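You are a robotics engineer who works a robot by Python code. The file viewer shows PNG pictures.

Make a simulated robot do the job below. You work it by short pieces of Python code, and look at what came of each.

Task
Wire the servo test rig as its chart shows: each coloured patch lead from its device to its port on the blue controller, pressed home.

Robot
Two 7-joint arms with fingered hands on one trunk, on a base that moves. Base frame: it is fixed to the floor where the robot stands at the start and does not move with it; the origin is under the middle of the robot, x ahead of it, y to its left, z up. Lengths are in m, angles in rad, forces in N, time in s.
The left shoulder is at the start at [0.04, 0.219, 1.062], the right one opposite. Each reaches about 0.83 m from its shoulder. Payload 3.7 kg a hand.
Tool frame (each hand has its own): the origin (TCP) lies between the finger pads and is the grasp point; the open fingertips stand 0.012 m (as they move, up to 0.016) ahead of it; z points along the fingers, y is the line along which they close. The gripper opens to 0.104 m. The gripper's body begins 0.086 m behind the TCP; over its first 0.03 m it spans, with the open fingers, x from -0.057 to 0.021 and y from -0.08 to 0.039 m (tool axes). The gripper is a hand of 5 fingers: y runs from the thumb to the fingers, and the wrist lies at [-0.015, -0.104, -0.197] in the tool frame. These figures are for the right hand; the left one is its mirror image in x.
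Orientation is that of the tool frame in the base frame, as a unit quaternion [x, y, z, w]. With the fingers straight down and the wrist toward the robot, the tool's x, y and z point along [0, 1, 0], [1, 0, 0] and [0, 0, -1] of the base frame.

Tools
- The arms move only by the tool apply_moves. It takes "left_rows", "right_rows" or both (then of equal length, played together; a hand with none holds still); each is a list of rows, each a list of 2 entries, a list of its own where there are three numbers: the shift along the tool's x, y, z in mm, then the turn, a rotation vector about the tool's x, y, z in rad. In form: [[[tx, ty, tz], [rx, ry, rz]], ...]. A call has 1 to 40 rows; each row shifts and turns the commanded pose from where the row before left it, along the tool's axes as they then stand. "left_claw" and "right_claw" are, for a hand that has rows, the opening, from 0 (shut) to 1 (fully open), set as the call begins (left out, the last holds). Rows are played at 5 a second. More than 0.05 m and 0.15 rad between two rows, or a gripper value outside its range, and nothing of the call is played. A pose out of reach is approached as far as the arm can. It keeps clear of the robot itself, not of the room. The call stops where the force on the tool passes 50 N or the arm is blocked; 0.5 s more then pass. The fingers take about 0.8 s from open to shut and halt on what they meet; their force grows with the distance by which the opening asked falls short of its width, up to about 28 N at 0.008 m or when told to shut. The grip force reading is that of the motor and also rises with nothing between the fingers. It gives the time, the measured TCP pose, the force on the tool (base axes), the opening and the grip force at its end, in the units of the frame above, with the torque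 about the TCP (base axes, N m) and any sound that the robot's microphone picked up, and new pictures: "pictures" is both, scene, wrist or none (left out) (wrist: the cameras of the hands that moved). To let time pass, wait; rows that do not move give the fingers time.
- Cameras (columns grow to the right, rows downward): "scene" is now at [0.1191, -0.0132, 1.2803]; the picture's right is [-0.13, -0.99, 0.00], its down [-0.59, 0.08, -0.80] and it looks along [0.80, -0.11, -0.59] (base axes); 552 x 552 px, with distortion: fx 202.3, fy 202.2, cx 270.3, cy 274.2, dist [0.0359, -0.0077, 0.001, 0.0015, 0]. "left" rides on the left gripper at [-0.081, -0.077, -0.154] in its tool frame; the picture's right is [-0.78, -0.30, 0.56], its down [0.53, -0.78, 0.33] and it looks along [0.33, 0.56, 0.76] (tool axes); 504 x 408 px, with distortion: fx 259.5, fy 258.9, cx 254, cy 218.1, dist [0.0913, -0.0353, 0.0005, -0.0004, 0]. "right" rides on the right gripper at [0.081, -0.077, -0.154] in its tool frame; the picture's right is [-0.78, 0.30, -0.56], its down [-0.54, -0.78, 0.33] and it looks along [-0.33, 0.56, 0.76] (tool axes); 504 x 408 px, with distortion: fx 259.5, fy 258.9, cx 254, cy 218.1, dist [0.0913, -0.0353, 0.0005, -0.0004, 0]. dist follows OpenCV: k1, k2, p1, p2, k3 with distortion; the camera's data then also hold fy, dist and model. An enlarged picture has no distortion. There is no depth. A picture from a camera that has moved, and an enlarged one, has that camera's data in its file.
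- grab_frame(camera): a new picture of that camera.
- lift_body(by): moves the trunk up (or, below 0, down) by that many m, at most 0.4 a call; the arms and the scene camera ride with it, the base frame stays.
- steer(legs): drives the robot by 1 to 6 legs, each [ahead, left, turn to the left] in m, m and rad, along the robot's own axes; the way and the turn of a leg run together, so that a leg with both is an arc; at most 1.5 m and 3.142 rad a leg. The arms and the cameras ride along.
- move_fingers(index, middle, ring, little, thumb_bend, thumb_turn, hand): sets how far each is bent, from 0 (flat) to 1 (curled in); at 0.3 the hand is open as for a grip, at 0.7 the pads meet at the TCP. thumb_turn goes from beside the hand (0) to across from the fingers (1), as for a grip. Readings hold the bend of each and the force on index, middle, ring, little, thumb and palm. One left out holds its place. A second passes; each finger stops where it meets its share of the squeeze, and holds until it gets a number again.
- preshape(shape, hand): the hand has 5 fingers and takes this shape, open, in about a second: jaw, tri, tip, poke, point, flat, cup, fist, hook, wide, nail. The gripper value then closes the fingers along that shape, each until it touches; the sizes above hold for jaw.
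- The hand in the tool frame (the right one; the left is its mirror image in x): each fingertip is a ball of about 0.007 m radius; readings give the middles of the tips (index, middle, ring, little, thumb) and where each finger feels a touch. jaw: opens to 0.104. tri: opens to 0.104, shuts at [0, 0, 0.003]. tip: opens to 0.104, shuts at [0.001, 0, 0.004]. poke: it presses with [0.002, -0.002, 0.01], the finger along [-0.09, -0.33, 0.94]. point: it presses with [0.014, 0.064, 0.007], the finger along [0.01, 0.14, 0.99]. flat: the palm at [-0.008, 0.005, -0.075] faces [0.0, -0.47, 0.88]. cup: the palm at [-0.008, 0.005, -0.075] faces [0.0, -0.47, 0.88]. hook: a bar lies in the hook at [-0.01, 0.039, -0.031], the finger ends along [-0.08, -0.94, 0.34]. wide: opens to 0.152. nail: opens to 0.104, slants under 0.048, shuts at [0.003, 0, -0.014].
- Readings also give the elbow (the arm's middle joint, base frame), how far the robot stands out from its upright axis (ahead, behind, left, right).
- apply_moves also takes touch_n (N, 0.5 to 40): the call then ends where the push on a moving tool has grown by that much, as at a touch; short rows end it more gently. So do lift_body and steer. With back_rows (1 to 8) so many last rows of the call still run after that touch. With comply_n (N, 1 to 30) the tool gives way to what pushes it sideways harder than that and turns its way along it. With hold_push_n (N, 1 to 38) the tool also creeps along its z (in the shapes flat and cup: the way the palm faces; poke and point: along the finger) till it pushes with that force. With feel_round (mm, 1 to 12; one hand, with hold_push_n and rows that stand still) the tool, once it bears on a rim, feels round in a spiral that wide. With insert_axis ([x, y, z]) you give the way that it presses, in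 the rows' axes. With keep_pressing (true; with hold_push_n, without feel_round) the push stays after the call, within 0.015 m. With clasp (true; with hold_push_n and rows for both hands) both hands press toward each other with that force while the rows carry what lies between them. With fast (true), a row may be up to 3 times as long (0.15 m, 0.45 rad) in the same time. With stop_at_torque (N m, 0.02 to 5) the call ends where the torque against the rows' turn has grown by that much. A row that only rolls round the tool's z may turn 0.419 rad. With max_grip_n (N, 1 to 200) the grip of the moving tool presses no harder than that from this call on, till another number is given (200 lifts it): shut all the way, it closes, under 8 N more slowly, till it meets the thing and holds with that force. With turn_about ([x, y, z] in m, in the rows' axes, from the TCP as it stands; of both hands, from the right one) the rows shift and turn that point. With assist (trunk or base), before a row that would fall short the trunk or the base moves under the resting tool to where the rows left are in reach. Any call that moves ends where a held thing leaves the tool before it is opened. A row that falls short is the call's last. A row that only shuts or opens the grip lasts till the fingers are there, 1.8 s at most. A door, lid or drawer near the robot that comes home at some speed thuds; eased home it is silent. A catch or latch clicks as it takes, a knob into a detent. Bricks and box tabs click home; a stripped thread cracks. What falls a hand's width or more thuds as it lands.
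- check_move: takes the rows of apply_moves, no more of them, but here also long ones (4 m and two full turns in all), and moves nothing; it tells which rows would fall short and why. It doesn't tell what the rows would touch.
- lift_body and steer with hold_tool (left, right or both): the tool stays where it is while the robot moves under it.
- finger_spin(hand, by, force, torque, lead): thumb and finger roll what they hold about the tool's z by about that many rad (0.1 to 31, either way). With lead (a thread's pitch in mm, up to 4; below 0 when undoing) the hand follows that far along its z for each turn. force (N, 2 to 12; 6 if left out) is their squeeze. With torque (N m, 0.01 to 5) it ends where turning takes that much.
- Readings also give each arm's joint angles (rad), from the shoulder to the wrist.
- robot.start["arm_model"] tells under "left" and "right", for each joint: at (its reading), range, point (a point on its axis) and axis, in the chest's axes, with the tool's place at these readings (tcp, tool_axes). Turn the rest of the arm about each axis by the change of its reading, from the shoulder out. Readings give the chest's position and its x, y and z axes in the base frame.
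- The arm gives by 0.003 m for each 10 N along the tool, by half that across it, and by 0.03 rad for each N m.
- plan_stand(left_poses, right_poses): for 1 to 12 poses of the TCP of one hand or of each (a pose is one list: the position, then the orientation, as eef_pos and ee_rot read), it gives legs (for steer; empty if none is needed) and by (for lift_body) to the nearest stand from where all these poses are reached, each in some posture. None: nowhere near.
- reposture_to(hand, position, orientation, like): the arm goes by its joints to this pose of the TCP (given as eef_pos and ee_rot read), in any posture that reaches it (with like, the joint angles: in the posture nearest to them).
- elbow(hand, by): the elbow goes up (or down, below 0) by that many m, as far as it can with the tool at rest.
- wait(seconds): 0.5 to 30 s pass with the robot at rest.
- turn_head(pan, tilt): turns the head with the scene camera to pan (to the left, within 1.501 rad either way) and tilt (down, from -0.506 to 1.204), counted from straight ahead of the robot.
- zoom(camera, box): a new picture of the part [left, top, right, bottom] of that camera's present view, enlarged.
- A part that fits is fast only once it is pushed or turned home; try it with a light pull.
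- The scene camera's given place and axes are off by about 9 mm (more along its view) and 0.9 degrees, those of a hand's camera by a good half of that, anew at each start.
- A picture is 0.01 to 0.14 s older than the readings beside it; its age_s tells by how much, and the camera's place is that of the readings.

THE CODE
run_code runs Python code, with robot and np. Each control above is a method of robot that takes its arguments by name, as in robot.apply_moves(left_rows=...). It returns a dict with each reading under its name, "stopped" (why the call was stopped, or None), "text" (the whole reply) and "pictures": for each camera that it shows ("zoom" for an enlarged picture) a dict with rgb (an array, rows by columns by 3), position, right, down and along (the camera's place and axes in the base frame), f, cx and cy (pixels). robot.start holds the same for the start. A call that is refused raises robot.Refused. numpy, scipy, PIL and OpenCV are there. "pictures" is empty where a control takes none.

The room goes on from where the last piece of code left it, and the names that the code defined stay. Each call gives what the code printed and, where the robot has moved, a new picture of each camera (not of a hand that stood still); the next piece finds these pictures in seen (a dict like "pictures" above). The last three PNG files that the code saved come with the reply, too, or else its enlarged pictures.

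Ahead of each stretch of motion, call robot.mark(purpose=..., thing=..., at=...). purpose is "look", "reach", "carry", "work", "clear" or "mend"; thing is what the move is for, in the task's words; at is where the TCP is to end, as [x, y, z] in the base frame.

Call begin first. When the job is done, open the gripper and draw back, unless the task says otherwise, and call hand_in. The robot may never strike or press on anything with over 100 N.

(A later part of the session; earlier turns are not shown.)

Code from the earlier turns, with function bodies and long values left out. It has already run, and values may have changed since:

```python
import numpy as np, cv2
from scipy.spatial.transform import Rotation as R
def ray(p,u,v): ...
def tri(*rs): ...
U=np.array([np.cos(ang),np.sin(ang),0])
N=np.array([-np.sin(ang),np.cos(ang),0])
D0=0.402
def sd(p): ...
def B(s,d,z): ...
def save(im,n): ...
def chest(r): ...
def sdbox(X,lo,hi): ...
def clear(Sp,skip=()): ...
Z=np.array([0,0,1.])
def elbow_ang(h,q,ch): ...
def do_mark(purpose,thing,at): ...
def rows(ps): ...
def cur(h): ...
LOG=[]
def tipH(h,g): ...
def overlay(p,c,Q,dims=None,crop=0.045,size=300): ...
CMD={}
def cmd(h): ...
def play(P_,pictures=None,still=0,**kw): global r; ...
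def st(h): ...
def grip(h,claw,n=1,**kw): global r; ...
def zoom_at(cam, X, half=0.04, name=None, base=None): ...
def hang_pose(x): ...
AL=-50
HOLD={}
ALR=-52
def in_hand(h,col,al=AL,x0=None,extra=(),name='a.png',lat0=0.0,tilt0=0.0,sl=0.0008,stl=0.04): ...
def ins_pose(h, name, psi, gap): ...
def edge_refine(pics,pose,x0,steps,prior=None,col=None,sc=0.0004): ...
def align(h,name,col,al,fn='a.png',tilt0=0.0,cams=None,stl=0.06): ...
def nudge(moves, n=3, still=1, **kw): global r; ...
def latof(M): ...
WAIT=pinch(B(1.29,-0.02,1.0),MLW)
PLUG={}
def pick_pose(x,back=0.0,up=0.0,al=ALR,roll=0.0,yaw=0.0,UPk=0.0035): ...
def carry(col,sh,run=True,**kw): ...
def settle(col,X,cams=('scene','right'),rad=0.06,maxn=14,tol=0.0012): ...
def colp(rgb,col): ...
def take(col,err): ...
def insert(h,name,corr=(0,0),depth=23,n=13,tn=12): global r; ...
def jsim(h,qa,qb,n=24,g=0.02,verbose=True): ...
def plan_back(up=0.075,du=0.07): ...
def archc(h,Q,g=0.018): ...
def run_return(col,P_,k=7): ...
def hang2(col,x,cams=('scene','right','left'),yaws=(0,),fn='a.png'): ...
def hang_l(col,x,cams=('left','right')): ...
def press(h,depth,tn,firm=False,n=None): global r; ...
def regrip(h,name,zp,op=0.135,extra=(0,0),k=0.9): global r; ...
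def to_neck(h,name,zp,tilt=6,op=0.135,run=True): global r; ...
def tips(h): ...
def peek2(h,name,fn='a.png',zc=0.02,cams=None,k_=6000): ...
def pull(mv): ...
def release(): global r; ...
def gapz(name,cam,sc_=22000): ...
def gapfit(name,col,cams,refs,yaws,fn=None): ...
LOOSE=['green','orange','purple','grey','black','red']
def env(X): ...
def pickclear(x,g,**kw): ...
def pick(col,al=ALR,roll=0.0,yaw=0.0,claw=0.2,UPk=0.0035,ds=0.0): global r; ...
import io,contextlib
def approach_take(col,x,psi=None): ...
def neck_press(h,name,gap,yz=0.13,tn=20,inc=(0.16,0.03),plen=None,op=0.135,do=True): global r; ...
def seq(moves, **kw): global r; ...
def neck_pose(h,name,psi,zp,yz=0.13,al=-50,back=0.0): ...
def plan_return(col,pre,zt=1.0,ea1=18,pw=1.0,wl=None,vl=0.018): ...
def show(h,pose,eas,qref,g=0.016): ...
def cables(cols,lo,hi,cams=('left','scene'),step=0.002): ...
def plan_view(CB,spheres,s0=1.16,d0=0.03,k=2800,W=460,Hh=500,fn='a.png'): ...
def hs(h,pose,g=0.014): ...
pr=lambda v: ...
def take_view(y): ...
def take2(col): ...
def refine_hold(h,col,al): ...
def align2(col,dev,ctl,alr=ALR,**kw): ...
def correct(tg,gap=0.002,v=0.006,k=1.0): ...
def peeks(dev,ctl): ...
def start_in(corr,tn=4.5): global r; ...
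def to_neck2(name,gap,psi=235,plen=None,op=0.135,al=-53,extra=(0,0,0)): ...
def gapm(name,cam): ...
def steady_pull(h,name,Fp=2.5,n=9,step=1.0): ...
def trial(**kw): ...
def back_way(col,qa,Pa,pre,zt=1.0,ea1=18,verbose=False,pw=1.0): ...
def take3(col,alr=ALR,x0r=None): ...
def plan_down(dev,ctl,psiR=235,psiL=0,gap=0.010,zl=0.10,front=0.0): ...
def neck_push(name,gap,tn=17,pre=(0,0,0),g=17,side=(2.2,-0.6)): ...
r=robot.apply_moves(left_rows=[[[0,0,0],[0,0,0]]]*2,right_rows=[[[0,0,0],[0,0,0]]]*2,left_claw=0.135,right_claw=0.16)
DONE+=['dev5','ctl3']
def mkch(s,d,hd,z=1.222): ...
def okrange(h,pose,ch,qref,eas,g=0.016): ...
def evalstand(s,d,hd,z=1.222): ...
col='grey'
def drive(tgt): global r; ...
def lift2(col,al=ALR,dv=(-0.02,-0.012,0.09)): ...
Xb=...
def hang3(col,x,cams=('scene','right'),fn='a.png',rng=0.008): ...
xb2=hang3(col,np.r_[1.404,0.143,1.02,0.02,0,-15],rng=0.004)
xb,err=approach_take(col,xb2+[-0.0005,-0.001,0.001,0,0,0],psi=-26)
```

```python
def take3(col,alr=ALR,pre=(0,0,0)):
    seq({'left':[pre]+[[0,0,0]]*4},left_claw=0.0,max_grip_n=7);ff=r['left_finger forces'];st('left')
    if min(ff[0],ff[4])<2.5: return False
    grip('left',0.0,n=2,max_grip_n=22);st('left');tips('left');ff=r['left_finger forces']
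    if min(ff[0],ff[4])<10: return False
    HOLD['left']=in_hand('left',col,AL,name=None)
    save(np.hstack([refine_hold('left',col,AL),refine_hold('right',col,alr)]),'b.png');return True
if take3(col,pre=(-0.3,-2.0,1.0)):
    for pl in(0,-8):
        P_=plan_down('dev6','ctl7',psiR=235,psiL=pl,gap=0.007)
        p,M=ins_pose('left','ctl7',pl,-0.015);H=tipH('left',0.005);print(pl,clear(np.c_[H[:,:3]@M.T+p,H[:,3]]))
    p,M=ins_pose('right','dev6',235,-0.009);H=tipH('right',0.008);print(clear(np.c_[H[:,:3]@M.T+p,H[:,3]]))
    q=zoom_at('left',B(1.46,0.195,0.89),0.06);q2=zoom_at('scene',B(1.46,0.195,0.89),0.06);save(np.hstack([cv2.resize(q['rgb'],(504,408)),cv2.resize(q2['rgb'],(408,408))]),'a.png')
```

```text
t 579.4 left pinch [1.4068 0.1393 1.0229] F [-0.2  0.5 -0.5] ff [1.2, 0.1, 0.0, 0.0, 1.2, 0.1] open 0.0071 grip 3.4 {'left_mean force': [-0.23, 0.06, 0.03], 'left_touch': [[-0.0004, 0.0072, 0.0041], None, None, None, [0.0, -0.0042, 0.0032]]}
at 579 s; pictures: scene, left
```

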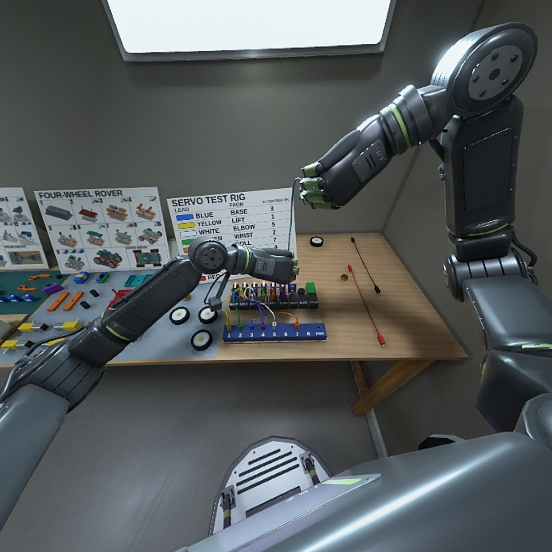

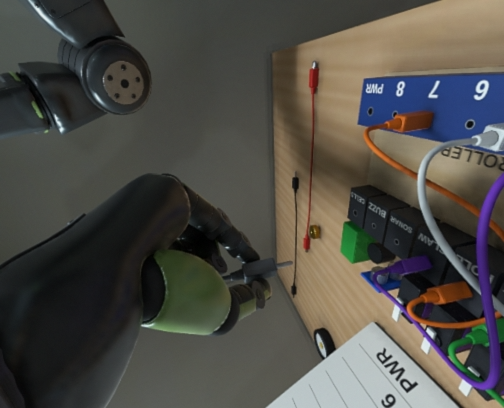

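```python
grip('left',0.0,n=3,max_grip_n=22);st('left');tips('left')
HOLD['left']=in_hand('left',col,AL,name=None)
save(np.hstack([refine_hold('left',col,AL),refine_hold('right',col,ALR)]),'b.png')
qa=zoom_at('left',B(1.465,0.195,0.89),0.05);qb=zoom_at('scene',B(1.465,0.195,0.89),0.04)
def grid(q):
    im=(255*(q['rgb']/255.)**0.7).astype(np.uint8).copy()
    for x_ in range(0,im.shape[1],50): cv2.line(im,(x_,0),(x_,6),(255,0,0),1);cv2.putText(im,str(x_),(x_+2,16),0,0.35,(255,0,0),1)
    for y_ in range(0,im.shape[0],50): cv2.line(im,(0,y_),(6,y_),(255,0,0),1);cv2.putText(im,str(y_),(8,y_+4),0,0.35,(255,0,0),1)
    return im
save(np.hstack([np.pad(grid(qa),((0,144),(0,0),(0,0))),grid(qb)]),'a.png')
```

```text
t 580.5 left pinch [1.4069 0.1392 1.0229] F [-0.6 -1.2 -0.2] ff [20.9, 0.0, 0.0, 0.1, 21.1, 0.0] open 0.0043 grip 22.2 {'left_mean force': [0.04, 0.04, 0.12], 'left_touch': [[-0.0011, 0.0076, 0.004], None, None, None, [-0.0003, -0.0037, 0.0032]]}
idx [1.4168 0.1348 1.0223] thumb [1.3988 0.1428 1.0222] torque [ 0.02 -0.01  0.02]
in hand left mm [2.3 1.7 0.3] deg [ 3.2 -0.2 -4.6] score 17 tip [1.4078 0.139  0.9951]
refined left [2.2 1.4 1.3] [ 2.   0.3 -4.7] 62
refined right [ 4.5 -1.6  4.3] [-6.1  5.8 -2.8] 54
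at 580 s; pictures: scene, b.png, a.png
```

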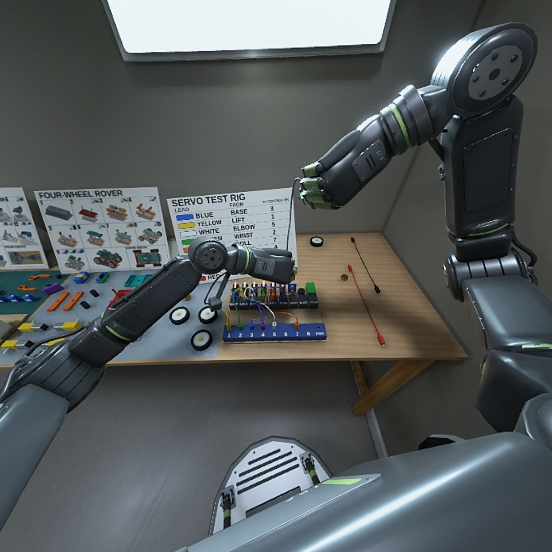

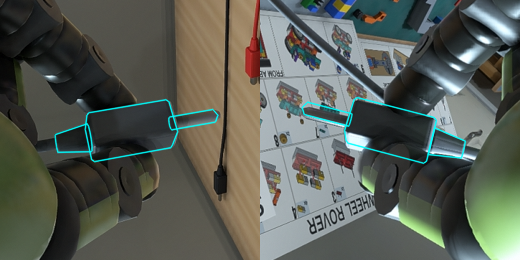

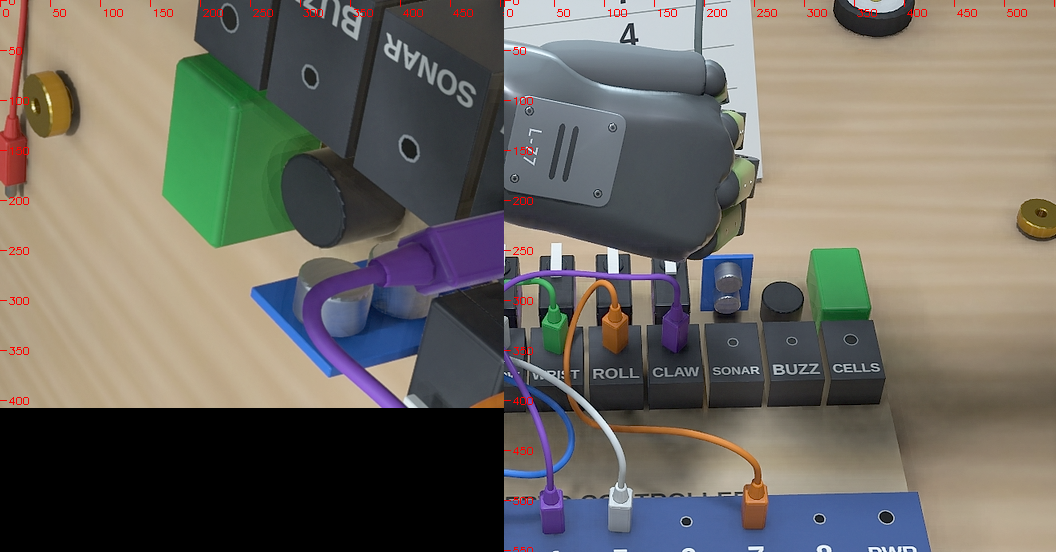

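```python
for nm,a,b in(('bat front-left',(237,100),(310,292)),('bat front-right',(178,57),(367,292)),('bat back-left',(215,245),(305,250)),('sonar top right',(251,288),(249,255)),('sonar top left',(330,376),(199,256)),('upper can face',(328,270),(226,282)),('buzzer top',(315,198),(279,297))):
    X,e=tri(ray(qa,*a),ray(qb,*b));print(nm,np.round(sd(X),4),np.round(e[0],4))
```

```text
bat front-left [1.4777 0.1762 0.8938] 0.0052
bat front-right [1.51   0.1809 0.8888] 0.004
bat back-left [1.4805 0.2186 0.8889] 0.0001
sonar top right [1.4459 0.2016 0.9043] 0.0001
sonar top left [1.4182 0.2029 0.9038] 0.0004
upper can face [1.4325 0.1885 0.8967] 0.0005
buzzer top [1.4642 0.1958 0.8749] 0.0
at 580 s; pictures: none, as the robot has not moved
```

```python
env2=env
def env(X):
    E=env2(X);Y=np.c_[X@U,X@N-D0,X[:,2]];E['sonar']=np.minimum(sdbox(Y,[1.418,0.200,0.85],[1.446,0.204,0.9045]),sdbox(Y,[1.425,0.188,0.85],[1.44,0.204,0.904]));return E
for pl in(0,-8):
    P_=plan_down('dev6','ctl7',psiR=235,psiL=pl,gap=0.007)
    p,M=ins_pose('left','ctl7',pl,-0.015);H=tipH('left',0.005);print(pl,clear(np.c_[H[:,:3]@M.T+p,H[:,3]]))
p,M=ins_pose('right','dev6',235,-0.009);H=tipH('right',0.008);print(clear(np.c_[H[:,:3]@M.T+p,H[:,3]]))
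```

```text
Traceback (most recent call last):
  File "code233", line 2, in plan_down
    cl,cr=cmd('left'),cmd('right');eL=ins_pose('left',ctl,psiL,gap);eR=ins_pose('right',dev,psiR,gap);sh=lambda w,f:(w[0]-f*N,w[1])
                                      ~~~~~~~~^^^^^^^^^^^^^^^^^^^^^
  File "code93", line 14, in ins_pose
    c,Q=HOLD[h];M=Qof(-Z,ydir(psi))@Q.T;tip=c+Q[:,0]*(PL/2+PIN);return sock(name)+gap*Z-M@tip,M
                                                                       ~~~~^^^^^^
  File "code77", line 2, in sock
    def sock(n): return grid(G)[n]
                        ~~~~^^^
  File "code252", line 6, in grid
    im=(255*(q['rgb']/255.)**0.7).astype(np.uint8).copy()
             ~^^^^^^^
IndexError: only integers, slices (`:`), ellipsis (`...`), numpy.newaxis (`None`) and integer or boolean arrays are valid indices
at 580 s; pictures: none, as the robot has not moved
```

```python
import linecache
def grid(g):
    u=np.array([np.cos(g[3]),np.sin(g[3]),0]);n=np.array([-u[1],u[0],0]);o={}
    for i in range(9):
        o['ctl%d'%i]=g[:3]+u*g[4]*i; o['dev%d'%i]=g[:3]+u*(g[4]*i+g[7])+n*g[5]+np.array([0,0,g[6]])
    return o
import dis,types,ast
def gnames(co):
    s={i.argval for i in dis.get_instructions(co) if i.opname=='LOAD_GLOBAL'}
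    for k in co.co_consts:
        if isinstance(k,types.CodeType): s|=gnames(k)
    return s
new={}
for k,v in list(linecache.cache.items()):
    if k.startswith('code') and len(v)>2 and k[4:].isdigit() and int(k[4:])>=150:
        try: t=ast.parse(''.join(v[2]))
        except Exception: continue
        for nd in t.body:
            if isinstance(nd,ast.FunctionDef): new.setdefault(nd.name,k)
            else:
                for s_ in ast.walk(nd):
                    if isinstance(s_,ast.Name) and isinstance(s_.ctx,ast.Store): new.setdefault(s_.id,k)
hit={}
for nm,f_ in list(globals().items()):
    if isinstance(f_,types.FunctionType) and f_.__code__.co_filename[4:].isdigit() and int(f_.__code__.co_filename[4:])<150:
        for g_ in gnames(f_.__code__)&set(new): hit.setdefault(g_,[]).append(nm)
print({k:v[:5] for k,v in hit.items()})
for pl in(0,-8):
    P_=plan_down('dev6','ctl7',psiR=235,psiL=pl,gap=0.007)
    p,M=ins_pose('left','ctl7',pl,-0.015);H=tipH('left',0.005);print(pl,clear(np.c_[H[:,:3]@M.T+p,H[:,3]]))
p,M=ins_pose('right','dev6',235,-0.009);H=tipH('right',0.008);print(clear(np.c_[H[:,:3]@M.T+p,H[:,3]]))
```

```text
{'grid': ['BA', 'sock', 'add_socks'], 'env': ['clear', 'armclear', 'cl_point', 'opt_reach', 'opt_hook'], 'r': ['cur', 'rel', 'st', 'play', 'grip'], 'ch': ['follow'], 'col': ['insert'], 'prev': ['run_return']}
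left 16 rows; end q [ 0.68  0.08 -1.34  1.86  0.19 -0.91 -0.46] elbow 44 min|q6| 0.84 {'torso': (0.022, 56, 15), 'plugs': (0.0042, 2, 16), 'ctl': (0.0267, 0, 16)}
right 16 rows; end q [ 0.23  0.64 -0.06  1.64  1.74 -1.35 -2.36] elbow 41 min|q6| 1.35 {'margin': (0.29, 0, 0), 'servo': (0.0187, 0, 16), 'plugs': (0.0211, 12, 16), 'sonar': (0.0203, 0, 16), 'dev': (0.0283, 0, 16)}
between arms (0.025, 52, 38, 16)
span [0.22, 0.2, 0.16, 0.14, 0.14, 0.13, 0.12, 0.11, 0.11] every row is in reach
0 {'table': (0.0354, 0), 'ctl': (0.0051, 0), 'plugs': (0.0004, 3)}
left 16 rows; end q [ 0.72  0.12 -1.32  1.84  0.41 -0.81 -0.65] elbow 47 min|q6| 0.81 {'torso': (0.032, 56, 15), 'plugs': (0.0023, 2, 16), 'ctl': (0.0267, 0, 16)}
right 16 rows; end q [ 0.23  0.64 -0.06  1.64  1.74 -1.35 -2.36] elbow 41 min|q6| 1.35 {'margin': (0.29, 0, 0), 'servo': (0.0187, 0, 16), 'plugs': (0.0211, 12, 16), 'sonar': (0.0203, 0, 16), 'dev': (0.0283, 0, 16)}
between arms (0.029, 52, 38, 16)
span [0.22, 0.2, 0.16, 0.14, 0.14, 0.13, 0.12, 0.11, 0.11] every row is in reach
-8 {'table': (0.0354, 0), 'ctl': (0.0051, 0), 'plugs': (-0.0029, 3)}
{'table': (0.0398, 47), 'ctl': (0.0498, 20), 'dev': (0.0129, 0), 'servo': (0.0111, 0), 'plugs': (0.0171, 12), 'sonar': (0.0186, 0)}
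at 580 s; pictures: scene
```

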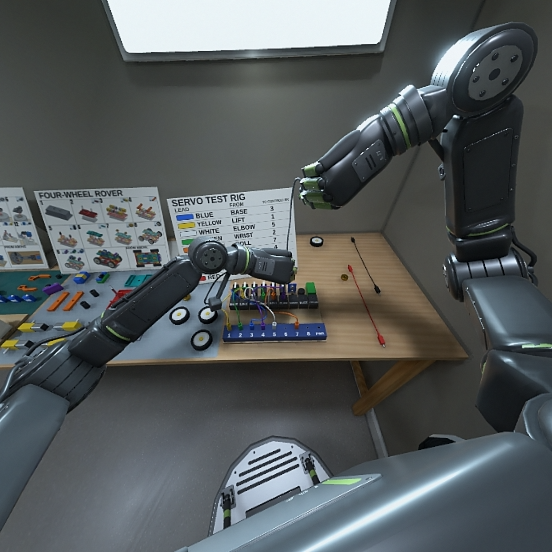

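```python
P_=plan_down('dev6','ctl7',psiR=235,psiL=5,gap=0.0065)
p,M=ins_pose('left','ctl7',5,-0.015);H=tipH('left',0.005);print(clear(np.c_[H[:,:3]@M.T+p,H[:,3]]))
do_mark('carry',col+' lead',P_['right'][-1][0]);play(P_,still=1);st('left');st('right');print(r.get('heard'),r['left_joint angles'],r['right_joint angles'])
align2(col,'dev6','ctl7')
```

```text
left 16 rows; end q [ 0.66  0.05 -1.36  1.86  0.07 -0.98 -0.35] elbow 43 min|q6| 0.84 {'torso': (0.015, 56, 10), 'plugs': (0.0054, 2, 16), 'ctl': (0.0262, 0, 16)}
right 16 rows; end q [ 0.23  0.64 -0.06  1.64  1.74 -1.35 -2.36] elbow 41 min|q6| 1.35 {'margin': (0.29, 0, 0), 'servo': (0.0183, 0, 16), 'plugs': (0.0208, 12, 16), 'sonar': (0.0201, 0, 16), 'dev': (0.0278, 0, 16)}
between arms (0.023, 52, 38, 16)
span [0.22, 0.2, 0.16, 0.14, 0.14, 0.13, 0.12, 0.11, 0.11] every row is in reach
{'table': (0.0354, 0), 'ctl': (0.0051, 0), 'plugs': (0.0026, 3)}
left off by [-0.0021 -0.0013  0.0014] 0.01
right off by [ 0.0006  0.0016 -0.0032] 0.005
t 584.3 left pinch [1.4601 0.0522 0.9157] F [-0.1  0.7  0.6] ff [22.2, 0.0, 0.1, 0.0, 22.2, 0.1] open 0.0042 grip 21.8 {'left_touch': [[-0.0002, 0.0069, 0.0044], None, None, None, [-0.0004, -0.0038, 0.0023]]}
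t 584.3 right pinch [1.4356 0.158  0.9129] F [ 0.4 -0.5  0.1] ff [9.8, 0.1, 0.0, 0.1, 9.7, 0.0] open 0.0072 grip 11.1 {'right_touch': [[0.0014, 0.004, 0.0039], None, None, None, [0.0005, -0.0072, 0.0032]]}
None [0.656, 0.049, -1.346, 1.864, 0.087, -0.981, -0.382] [0.239, 0.634, -0.07, 1.628, 1.731, -1.358, -2.363]
left ctl7 [('left', [-0.5, 0.0], 1.31), ('right', [-0.9, 0.7], 0.79)] hand mm [4.1 0.7 2.2] deg [ 1.2 -0.7 -6.2] sc 58 | tip-socket mm [-3.4 -2.9  5.9] axis [-0.03  -0.024]
right dev6 [('right', [-0.5, 0.4], 1.06), ('left', [-0.5, -0.2], 1.1)] hand mm [ 3.7 -1.1  3.7] deg [ 2.7  2.3 -3.3] sc 52 | tip-socket mm [-0.1  1.7  4.1] axis [-0.038  0.038]
at 584 s; pictures: scene, right, left, a.png
```

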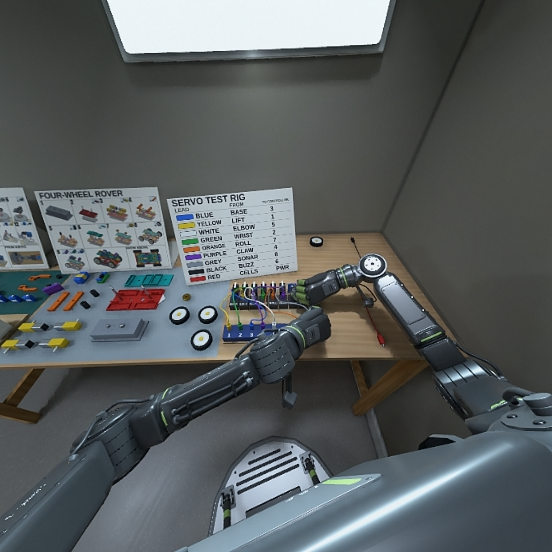

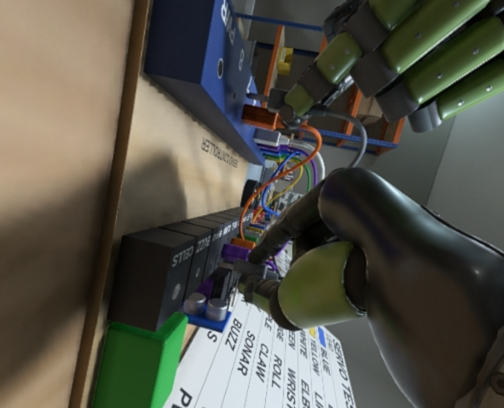

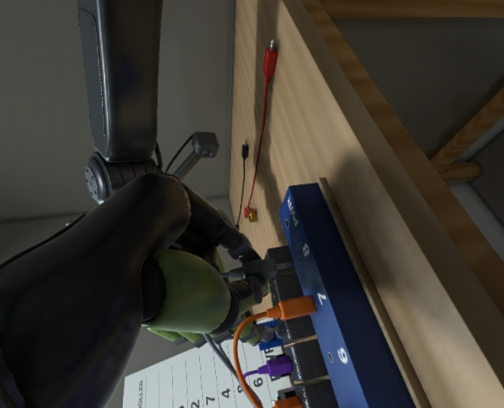

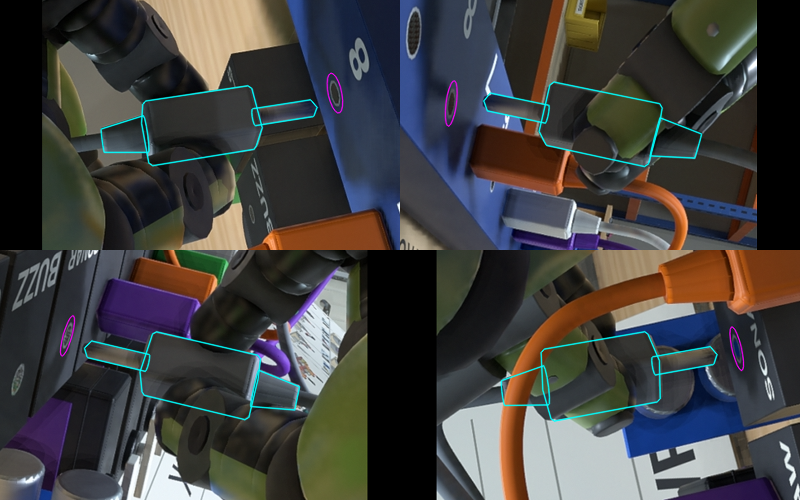

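```python
correct({'left':('ctl7',5),'right':('dev6',235)},gap=0.0022,k=0.7)
align2(col,'dev6','ctl7');peeks('dev6','ctl7')
```

```text
left clear at depth {'ctl': (0.0128, 0), 'plugs': (0.002, 2)}
right clear at depth {'dev': (0.0124, 0), 'servo': (0.0104, 1), 'plugs': (0.0169, 12), 'sonar': (0.0179, 1)}
left off by [ 0.0002 -0.0003  0.0023] 0.004
left ctl7 [('left', [-0.4, -0.4], 1.22), ('right', [-1.1, 0.7], 0.73)] hand mm [ 5.  -0.3  1.9] deg [ 0.3 -0.5 -6.5] sc 58 | tip-socket mm [0.6 0.8 2.7] axis [-0.01  -0.001]
right dev6 [('right', [-0.8, 1.0], 1.09), ('left', [-0.6, -0.8], 1.0)] hand mm [ 3.9 -1.5  3.6] deg [ 0.3  6.  -2.7] sc 48 | tip-socket mm [ 1.2 -2.8  2.9] axis [ 0.027 -0.036]
at 585 s; pictures: scene, left, a.png, b.png
```

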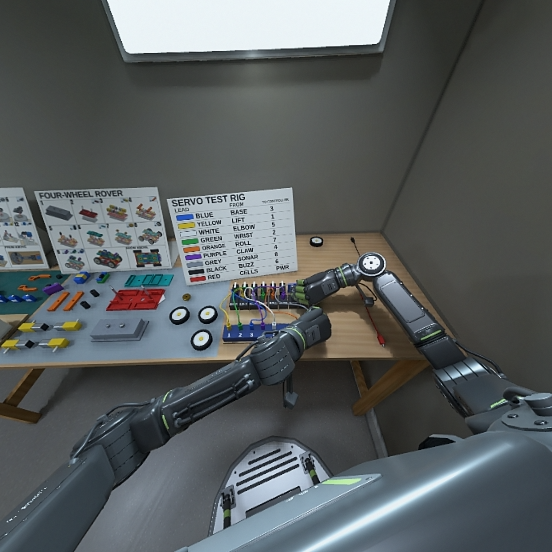

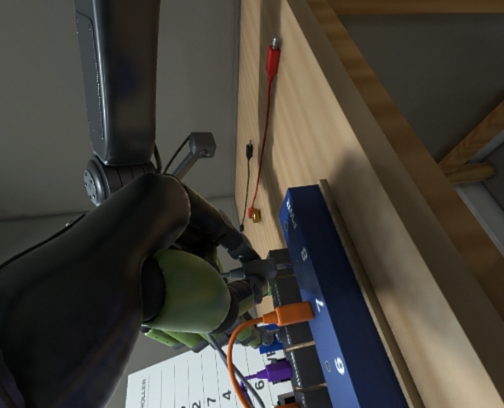

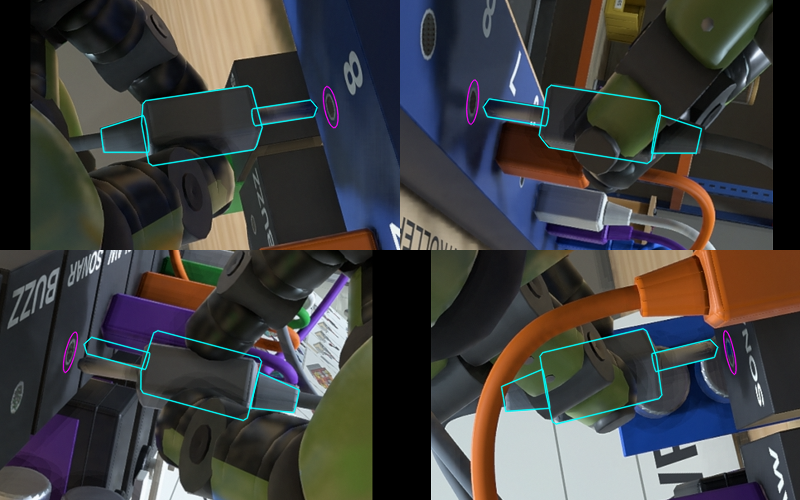

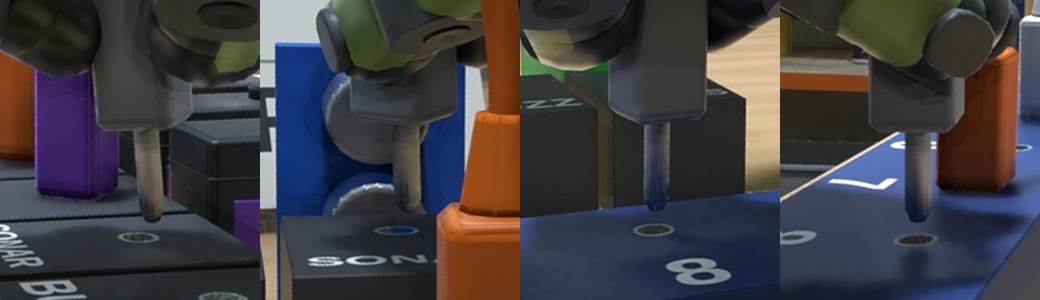

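```python
st('right');tips('right')
def align_ms(h,name,col,al,starts):
    c0,Q0_=HOLD[h];best=None
    for rv,dc in starts:
        HOLD[h]=(c0+Q0_@np.array(dc)/1000,Q0_@R.from_rotvec(np.radians(rv)).as_matrix());f_=io.StringIO()
        with contextlib.redirect_stdout(f_): im=align(h,name,col,al,None,stl=0.1)
        t_=f_.getvalue();sc=float(t_.split('sc ')[1].split()[0])
        if best is None or sc>best[0]: best=(sc,t_,im,HOLD[h])
    HOLD[h]=best[3];print(best[1],end='');return best[2]
im=align_ms('right','dev6',col,ALR,[((0,a,b),(0,0,0)) for a in(-8,-3,3) for b in(-8,-3)])
save(im,'a.png')
```

```text
t 585.0 right pinch [1.4349 0.1552 0.9121] F [-0.1  0.2 -0.5] ff [9.7, 0.0, 0.0, 0.0, 9.6, 0.0] open 0.0069 grip 10.6 {'right_touch': [[0.0016, 0.0029, 0.0042], None, None, None, [0.001, -0.0079, 0.0029]]}
idx [1.43   0.1484 0.9106] thumb [1.4435 0.1649 0.9109] torque [-0.    0.02 -0.01]
right dev6 [('right', [-0.8, 1.0], 1.12), ('left', [-0.6, -0.8], 0.99)] hand mm [ 4.  -2.7  4.6] deg [ 0.1  2.7 -7.7] sc 57 | tip-socket mm [1.7 1.4 2.9] axis [0.041 0.066]
at 585 s; pictures: a.png
```

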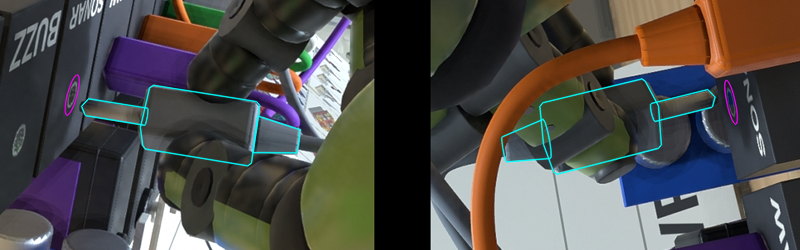

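```python
correct({'right':('dev6',235)},gap=0.002,k=0.8)
st('right');tips('right')
b=align_ms('right','dev6',col,ALR,[((0,a,b),(0,0,0)) for a in(-3,2) for b in(-3,2)]);save(b,'a.png');peeks('dev6','ctl7')
```

```text
right clear at depth {'dev': (0.0122, 0), 'servo': (0.0116, 1), 'plugs': (0.0168, 12), 'sonar': (0.0192, 1)}
t 585.5 right pinch [1.4349 0.1563 0.9123] F [ 0.7 -0.1 -0.4] ff [9.7, 0.0, 0.0, 0.0, 9.7, 0.0] open 0.0069 grip 10.9 {'right_touch': [[0.0022, 0.0028, 0.0038], None, None, None, [0.0011, -0.0078, 0.0031]]}
idx [1.4299 0.1493 0.9113] thumb [1.4434 0.1659 0.9103] torque [ 0.02  0.   -0.02]
right dev6 [('right', [-0.1, 0.4], 1.06), ('left', [-0.6, -0.7], 0.99)] hand mm [ 4.4 -2.4  4.1] deg [ 3.2  2.8 -7.9] sc 56 | tip-socket mm [1.  0.3 2.4] axis [0.016 0.012]
at 586 s; pictures: scene, right, a.png, b.png
```

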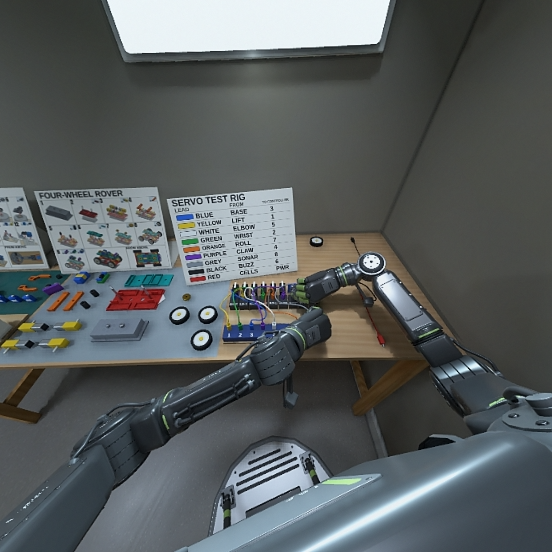

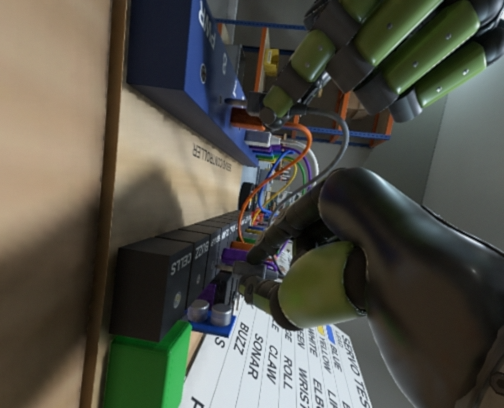

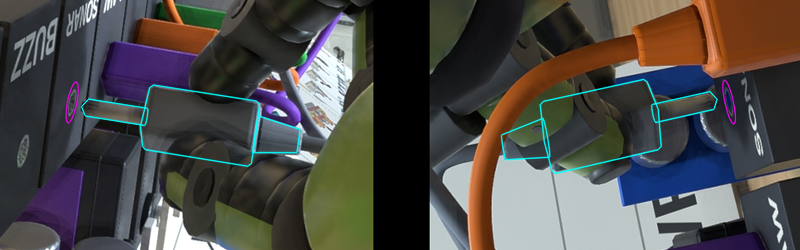

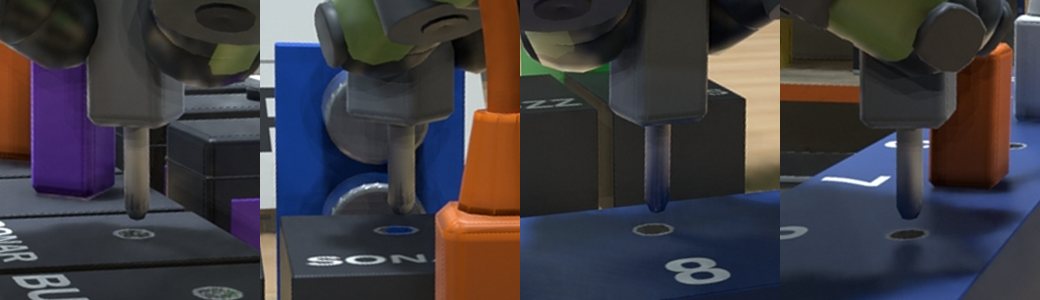

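```python
start_in({'left':(-0.6,-0.7,11.2),'right':(-0.9,-0.4,11.0)})
peeks('dev6','ctl7')
```

```text
stopped stopped in row 5 (right hand): the force None
t 587.4 left pinch [1.4619 0.0538 0.9024] F [-0.5  0.4  0.1] ff [22.1, 0.0, 0.0, 0.0, 21.6, 0.0] open 0.0042 grip 22.7 {'left_touch': [[-0.0015, 0.0072, 0.0036], None, None, None, [-0.0006, -0.0039, 0.0029]]}
idx [1.4727 0.0554 0.9023] thumb [1.454  0.0531 0.9017] torque [ 0.04  0.   -0.01]
t 587.4 right pinch [1.4343 0.1557 0.9028] F [ 1.9  0.6 -0.3] ff [19.2, 0.1, 0.0, 0.1, 21.0, 0.1] open 0.0052 grip 20.7 {'right_touch': [[0.0005, 0.0041, 0.0022], None, None, None, [0.0011, -0.0077, 0.003]]}
idx [1.4293 0.1488 0.9018] thumb [1.4424 0.1646 0.9017] torque [ 0.05 -0.06  0.  ]
at 587 s; pictures: scene, right, left, b.png
```

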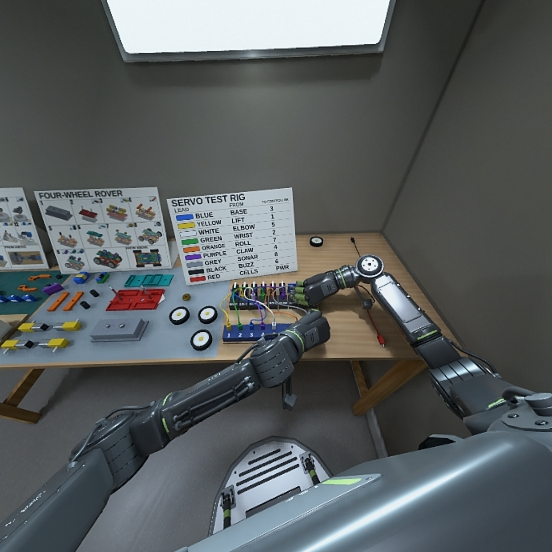

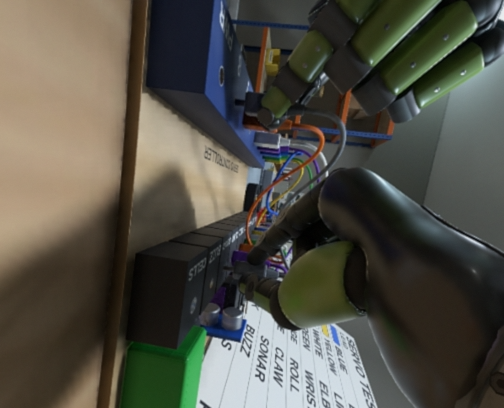

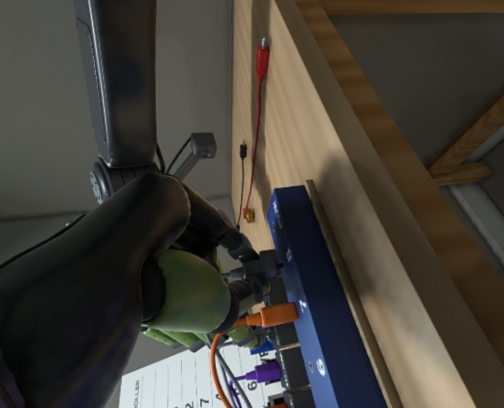

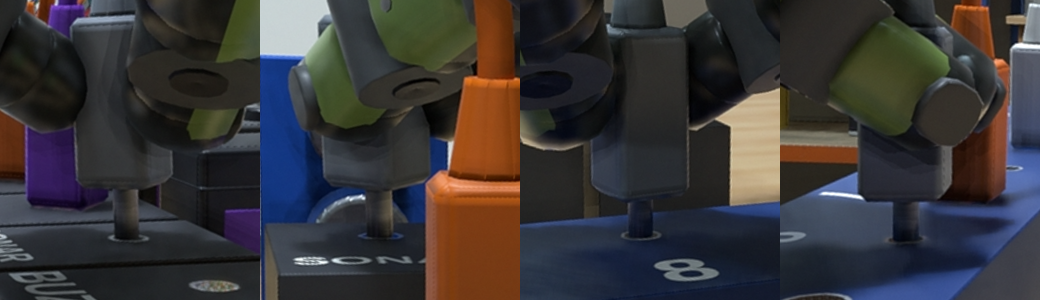

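```python
to_neck2('dev6',0.0072,extra=(0.5,-0.3,0))
```

```text
right 5 rows; end q [ 0.39  0.63 -0.15  1.48  1.79 -1.51 -2.33] elbow 40 min|q6| 1.38 {'table': (0.044, 0, 0), 'dev': (0.0137, 0, 0), 'servo': (0.007, 0, 0), 'plugs': (0.0151, 12, 0), 'sonar': (0.0122, 0, 4)}
between arms (0.028, 52, 38, 0)
right off by [-0.0017 -0.0011  0.0018] 0.004
t 588.9 right pinch [1.4311 0.1592 0.9201] F [ 0.2  0.2 -0.4] ff [0.0, 0.1, 0.0, 0.0, 0.0, 0.0] open 0.0142 grip 0.1 {}
idx [1.4221 0.1482 0.9209] thumb [1.4398 0.1722 0.9183] torque [-0.03 -0.02  0.  ]
at 589 s; pictures: scene, right, a.png
```

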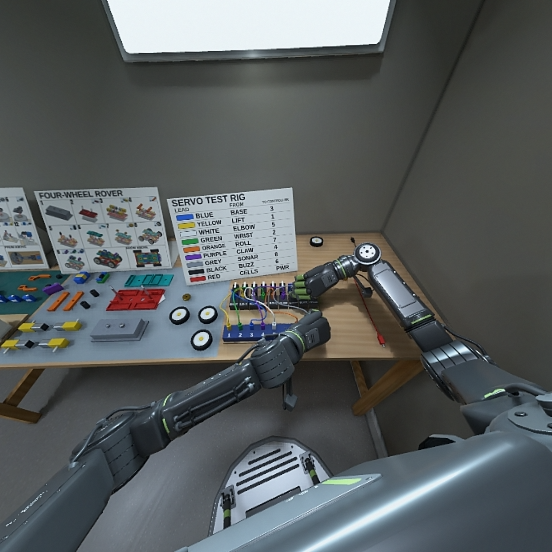

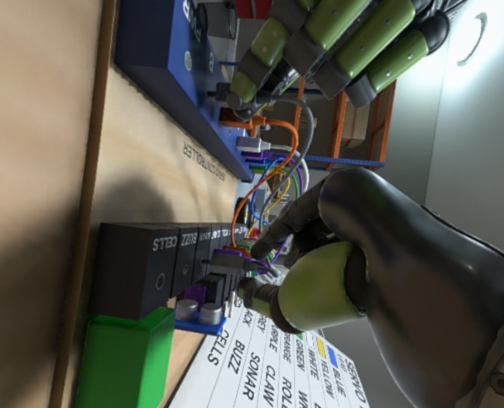

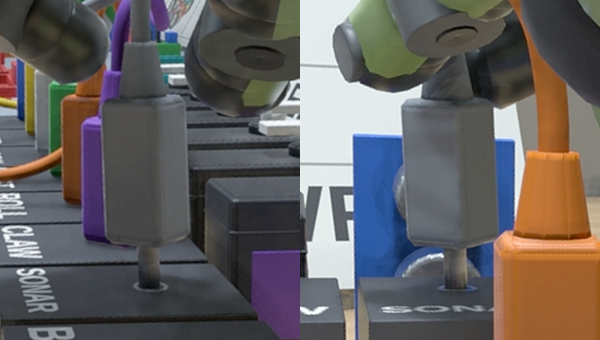

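```python
sr,a=neck_push('dev6',0.0078,pre=(0.8,0.9,-1.5))
if sr=='snap':
    press('left',20,13);tips('left')
save(np.hstack([a,peek2('left','ctl7',None)]),'a.png')
```

```text
t 590.0 right pinch [1.4314 0.1599 0.9184] F [-0.2 -0.1  1.2] ff [15.2, 0.1, 0.0, 0.0, 14.3, 0.1] open 0.0015 grip 16.9 {'right_mean force': [-0.01, -0.04, 0.72], 'right_touch': [[0.0011, 0.0029, 0.004], None, None, None, [-0.0007, -0.0038, 0.0047]]}
idx [1.4271 0.1542 0.9185] thumb [1.437  0.1673 0.9175] torque [-0.02 -0.    0.02]
STOPPED stopped in row 9 (right hand): the force on the tool changed by as much as was asked; the commanded 
heard snap
t 592.5 right pinch [1.4334 0.1591 0.9075] F [ 0.9 -1.7  4.6] ff [17.3, 0.0, 0.0, 0.0, 15.3, 0.0] open 0.0 grip 17.1 {'right_touch': [[0.0013, 0.0027, 0.005], None, None, None, [-0.0012, -0.0027, 0.0043]], 'heard': 'snap'}
idx [1.4291 0.1533 0.9076] thumb [1.4373 0.1666 0.9081] torque [-0.    0.04  0.  ]
stopped stopped in row 8 (left hand): the force  heard None
t 594.5 left pinch [1.4652 0.0547 0.8993] F [-0.5  0.3  2.7] ff [22.0, 0.0, 0.1, 0.0, 22.8, 0.1] open 0.0041 grip 21.8 {'left_touch': [[-0.0014, 0.0069, 0.0043], None, None, None, [0.0012, -0.0038, 0.0026]]}
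idx [1.476  0.0563 0.8993] thumb [1.457  0.0529 0.8995] torque [ 0.04 -0.06 -0.03]
at 594 s; pictures: scene, right, left, a.png
```

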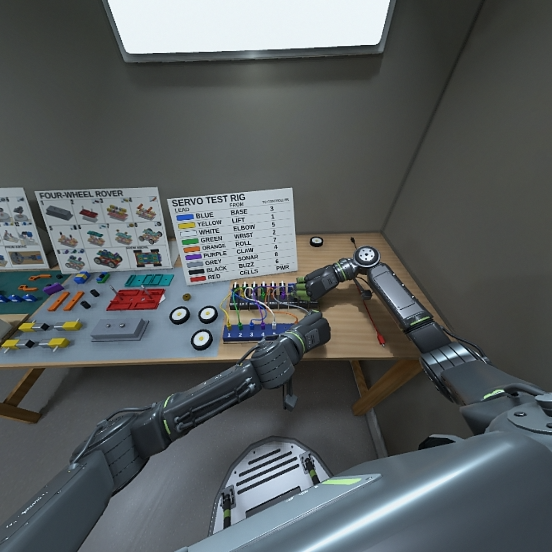

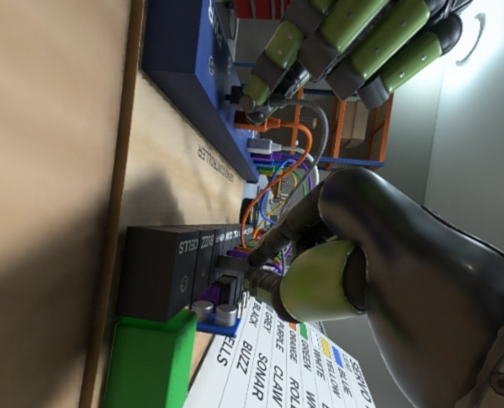

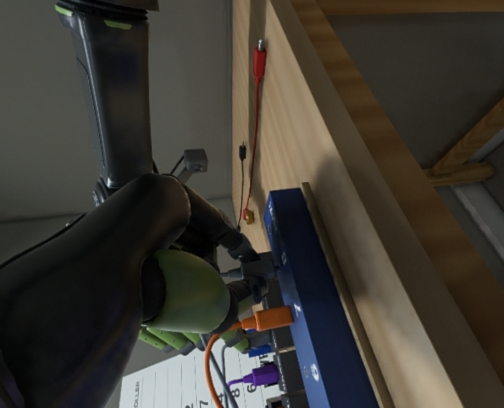

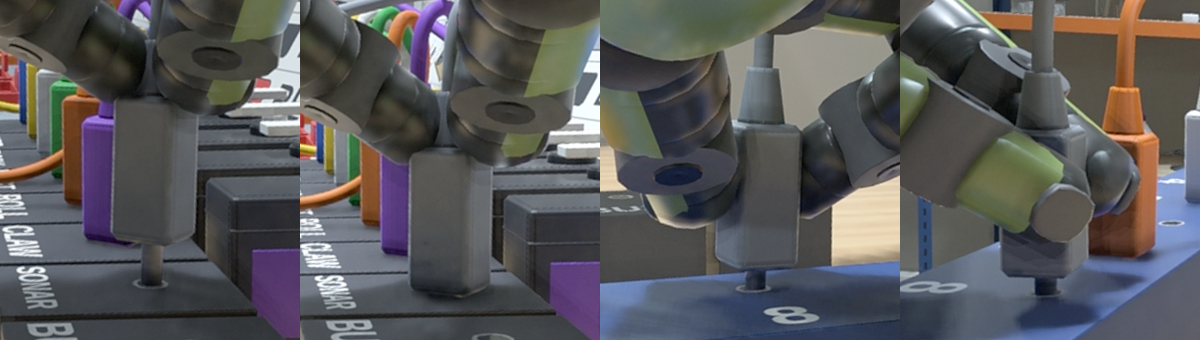

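```python
nudge({'left':[-3.0,-0.8,-17]},n=7,still=0,touch_n=15);print('heard',r.get('heard'));st('left');tips('left')
peek2('left','ctl7');
```

```text
heard snap
t 596.4 left pinch [1.4614 0.0518 0.8902] F [ 0.9  1.7 15.8] ff [22.9, 0.0, 0.0, 0.0, 22.0, 0.1] open 0.0041 grip 22.6 {'left_touch': [[0.0002, 0.0078, 0.0034], None, None, None, [0.0045, -0.0027, 0.0024]], 'heard': 'snap'}
idx [1.4722 0.0533 0.8902] thumb [1.4534 0.0524 0.8946] torque [ 0.06 -0.14  0.1 ]
at 596 s; pictures: scene, left, a.png
```

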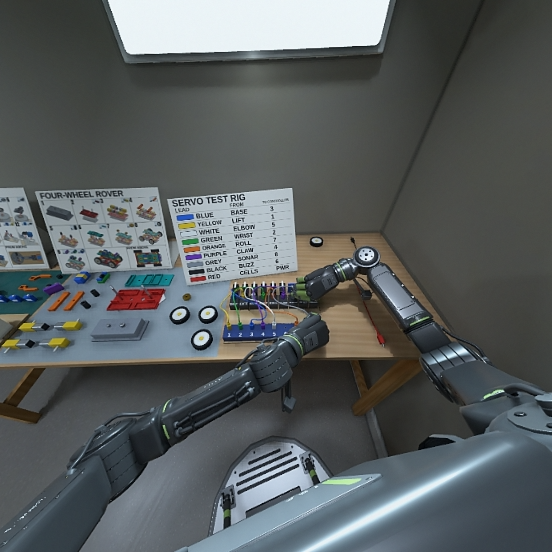

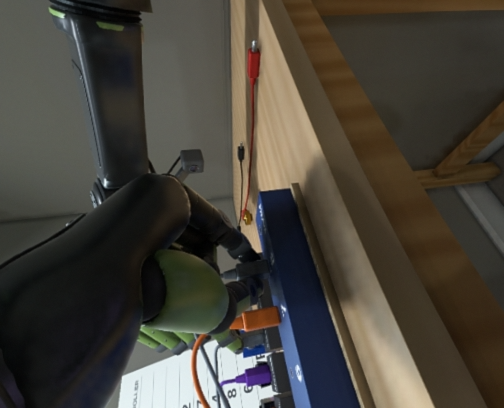

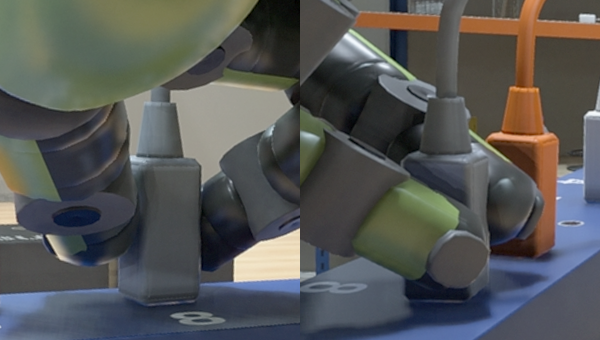

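```python
do_mark('clear',col+' lead',cur('left')[0]+0.002*Z)
seq({'left':[[0.5,0.4,3.6]]*2});st('left')
r=robot.apply_moves(left_rows=[[[0,0,0],[0,0,0]]]*2,right_rows=[[[0,0,0],[0,0,0]]]*2,left_claw=0.135,right_claw=0.16);LOG.append(r);st('left');st('right');print(r.get('heard'))
DONE+=['dev6','ctl7'];LOOSE.remove('grey');prev='grey';col='black';x=PLUG[col];CMD.clear()
save(np.hstack([gapz('dev6','right'),gapz('ctl7','left'),gapz('ctl6','left')]),'a.png')
q=zoom_at('scene',B(1.42,0.11,0.92),0.11);save(cv2.resize(q['rgb'],(600,600)),'b.png')
DRV=0.105
pre_true=pick_pose(x,0.03,0.02);pre=(pre_true[0]-DRV*N,pre_true[1]);FS=(0.1,0.22,0.38,0.6,0.83)
pl,Ml=cur('left');ll=latof(Ml)
wl=[cmd('left'),(pl+0.012*ll+0.001*U+0.002*Z,Ml),(pl+0.026*ll+0.006*Z,Ml),(pl+0.045*ll+0.035*Z-0.01*U,Ml),WAIT]
P_,Q=plan_return(col,pre,pw=0.97,wl=wl,vl=0.016)
c=robot.check_move(left_rows=rows(P_['left']),right_rows=rows(P_['right']))['text'].split('\n')[0];print(c)
print(sd(pre[0]),max(elbow_ang('right',q,chest(r)) for q in Q['right']),pickclear(x,0.02))
```

```text
t 597.1 left pinch [1.4629 0.052  0.8918] F [-1.1 -0.9  6.4] ff [22.9, 0.1, 0.0, 0.0, 22.4, 0.1] open 0.0046 grip 22.1 {'left_touch': [[-0.0008, 0.0075, 0.0039], None, None, None, [0.0029, -0.0026, 0.0022]]}
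t 599.4 left pinch [1.4623 0.0526 0.8927] F [ 0.4  0.5 -0.5] ff [0.0, 0.0, 0.0, 0.0, 0.8, 0.2] open 0.0132 grip 0.1 {'left_mean force': [0.62, -0.54, 0.22], 'left_touch': [None, None, None, None, [0.0064, -0.0244, -0.0068]]}
t 599.4 right pinch [1.4335 0.1593 0.9071] F [0.2 0.2 1.3] ff [0.0, 0.1, 0.1, 0.0, 0.0, 0.1] open 0.0159 grip 0.0 {'right_mean force': [-0.23, -0.38, 1.11]}
None
left 36 rows; end q [ 0.79  0.64 -1.14  2.45  0.59 -1.05 -0.56] elbow 60 min|q6| 0.86 {'table': (0.0342, 0, 0), 'ctl': (0.0039, 0, 0), 'plugs': (-0.0017, 12, 0), 'torso': (0.015, 47, 6), 'margin': (0.06, 0, 17)}
right 36 rows; end q [ 0.63  0.43  0.02  1.15 -0.4  -1.31  1.91] elbow 20 min|q6| 1.31 {'table': (0.0446, 12, 36), 'dev': (0.0174, 0, 0), 'servo': (0.0037, 0, 0), 'plugs': (0.0036, 0, 0), 'sonar': (0.0077, 0, 0)}
between arms (0.036, 54, 22, 1)
want [ 0.64  0.42  0.05  1.14 -0.42 -1.29  1.89]
every row is in reach
[1.7311 0.3713 0.904 ] 48.90934317073547 {'table': (0.003, 0)}
at 599 s; pictures: scene, right, left, a.png, b.png
```

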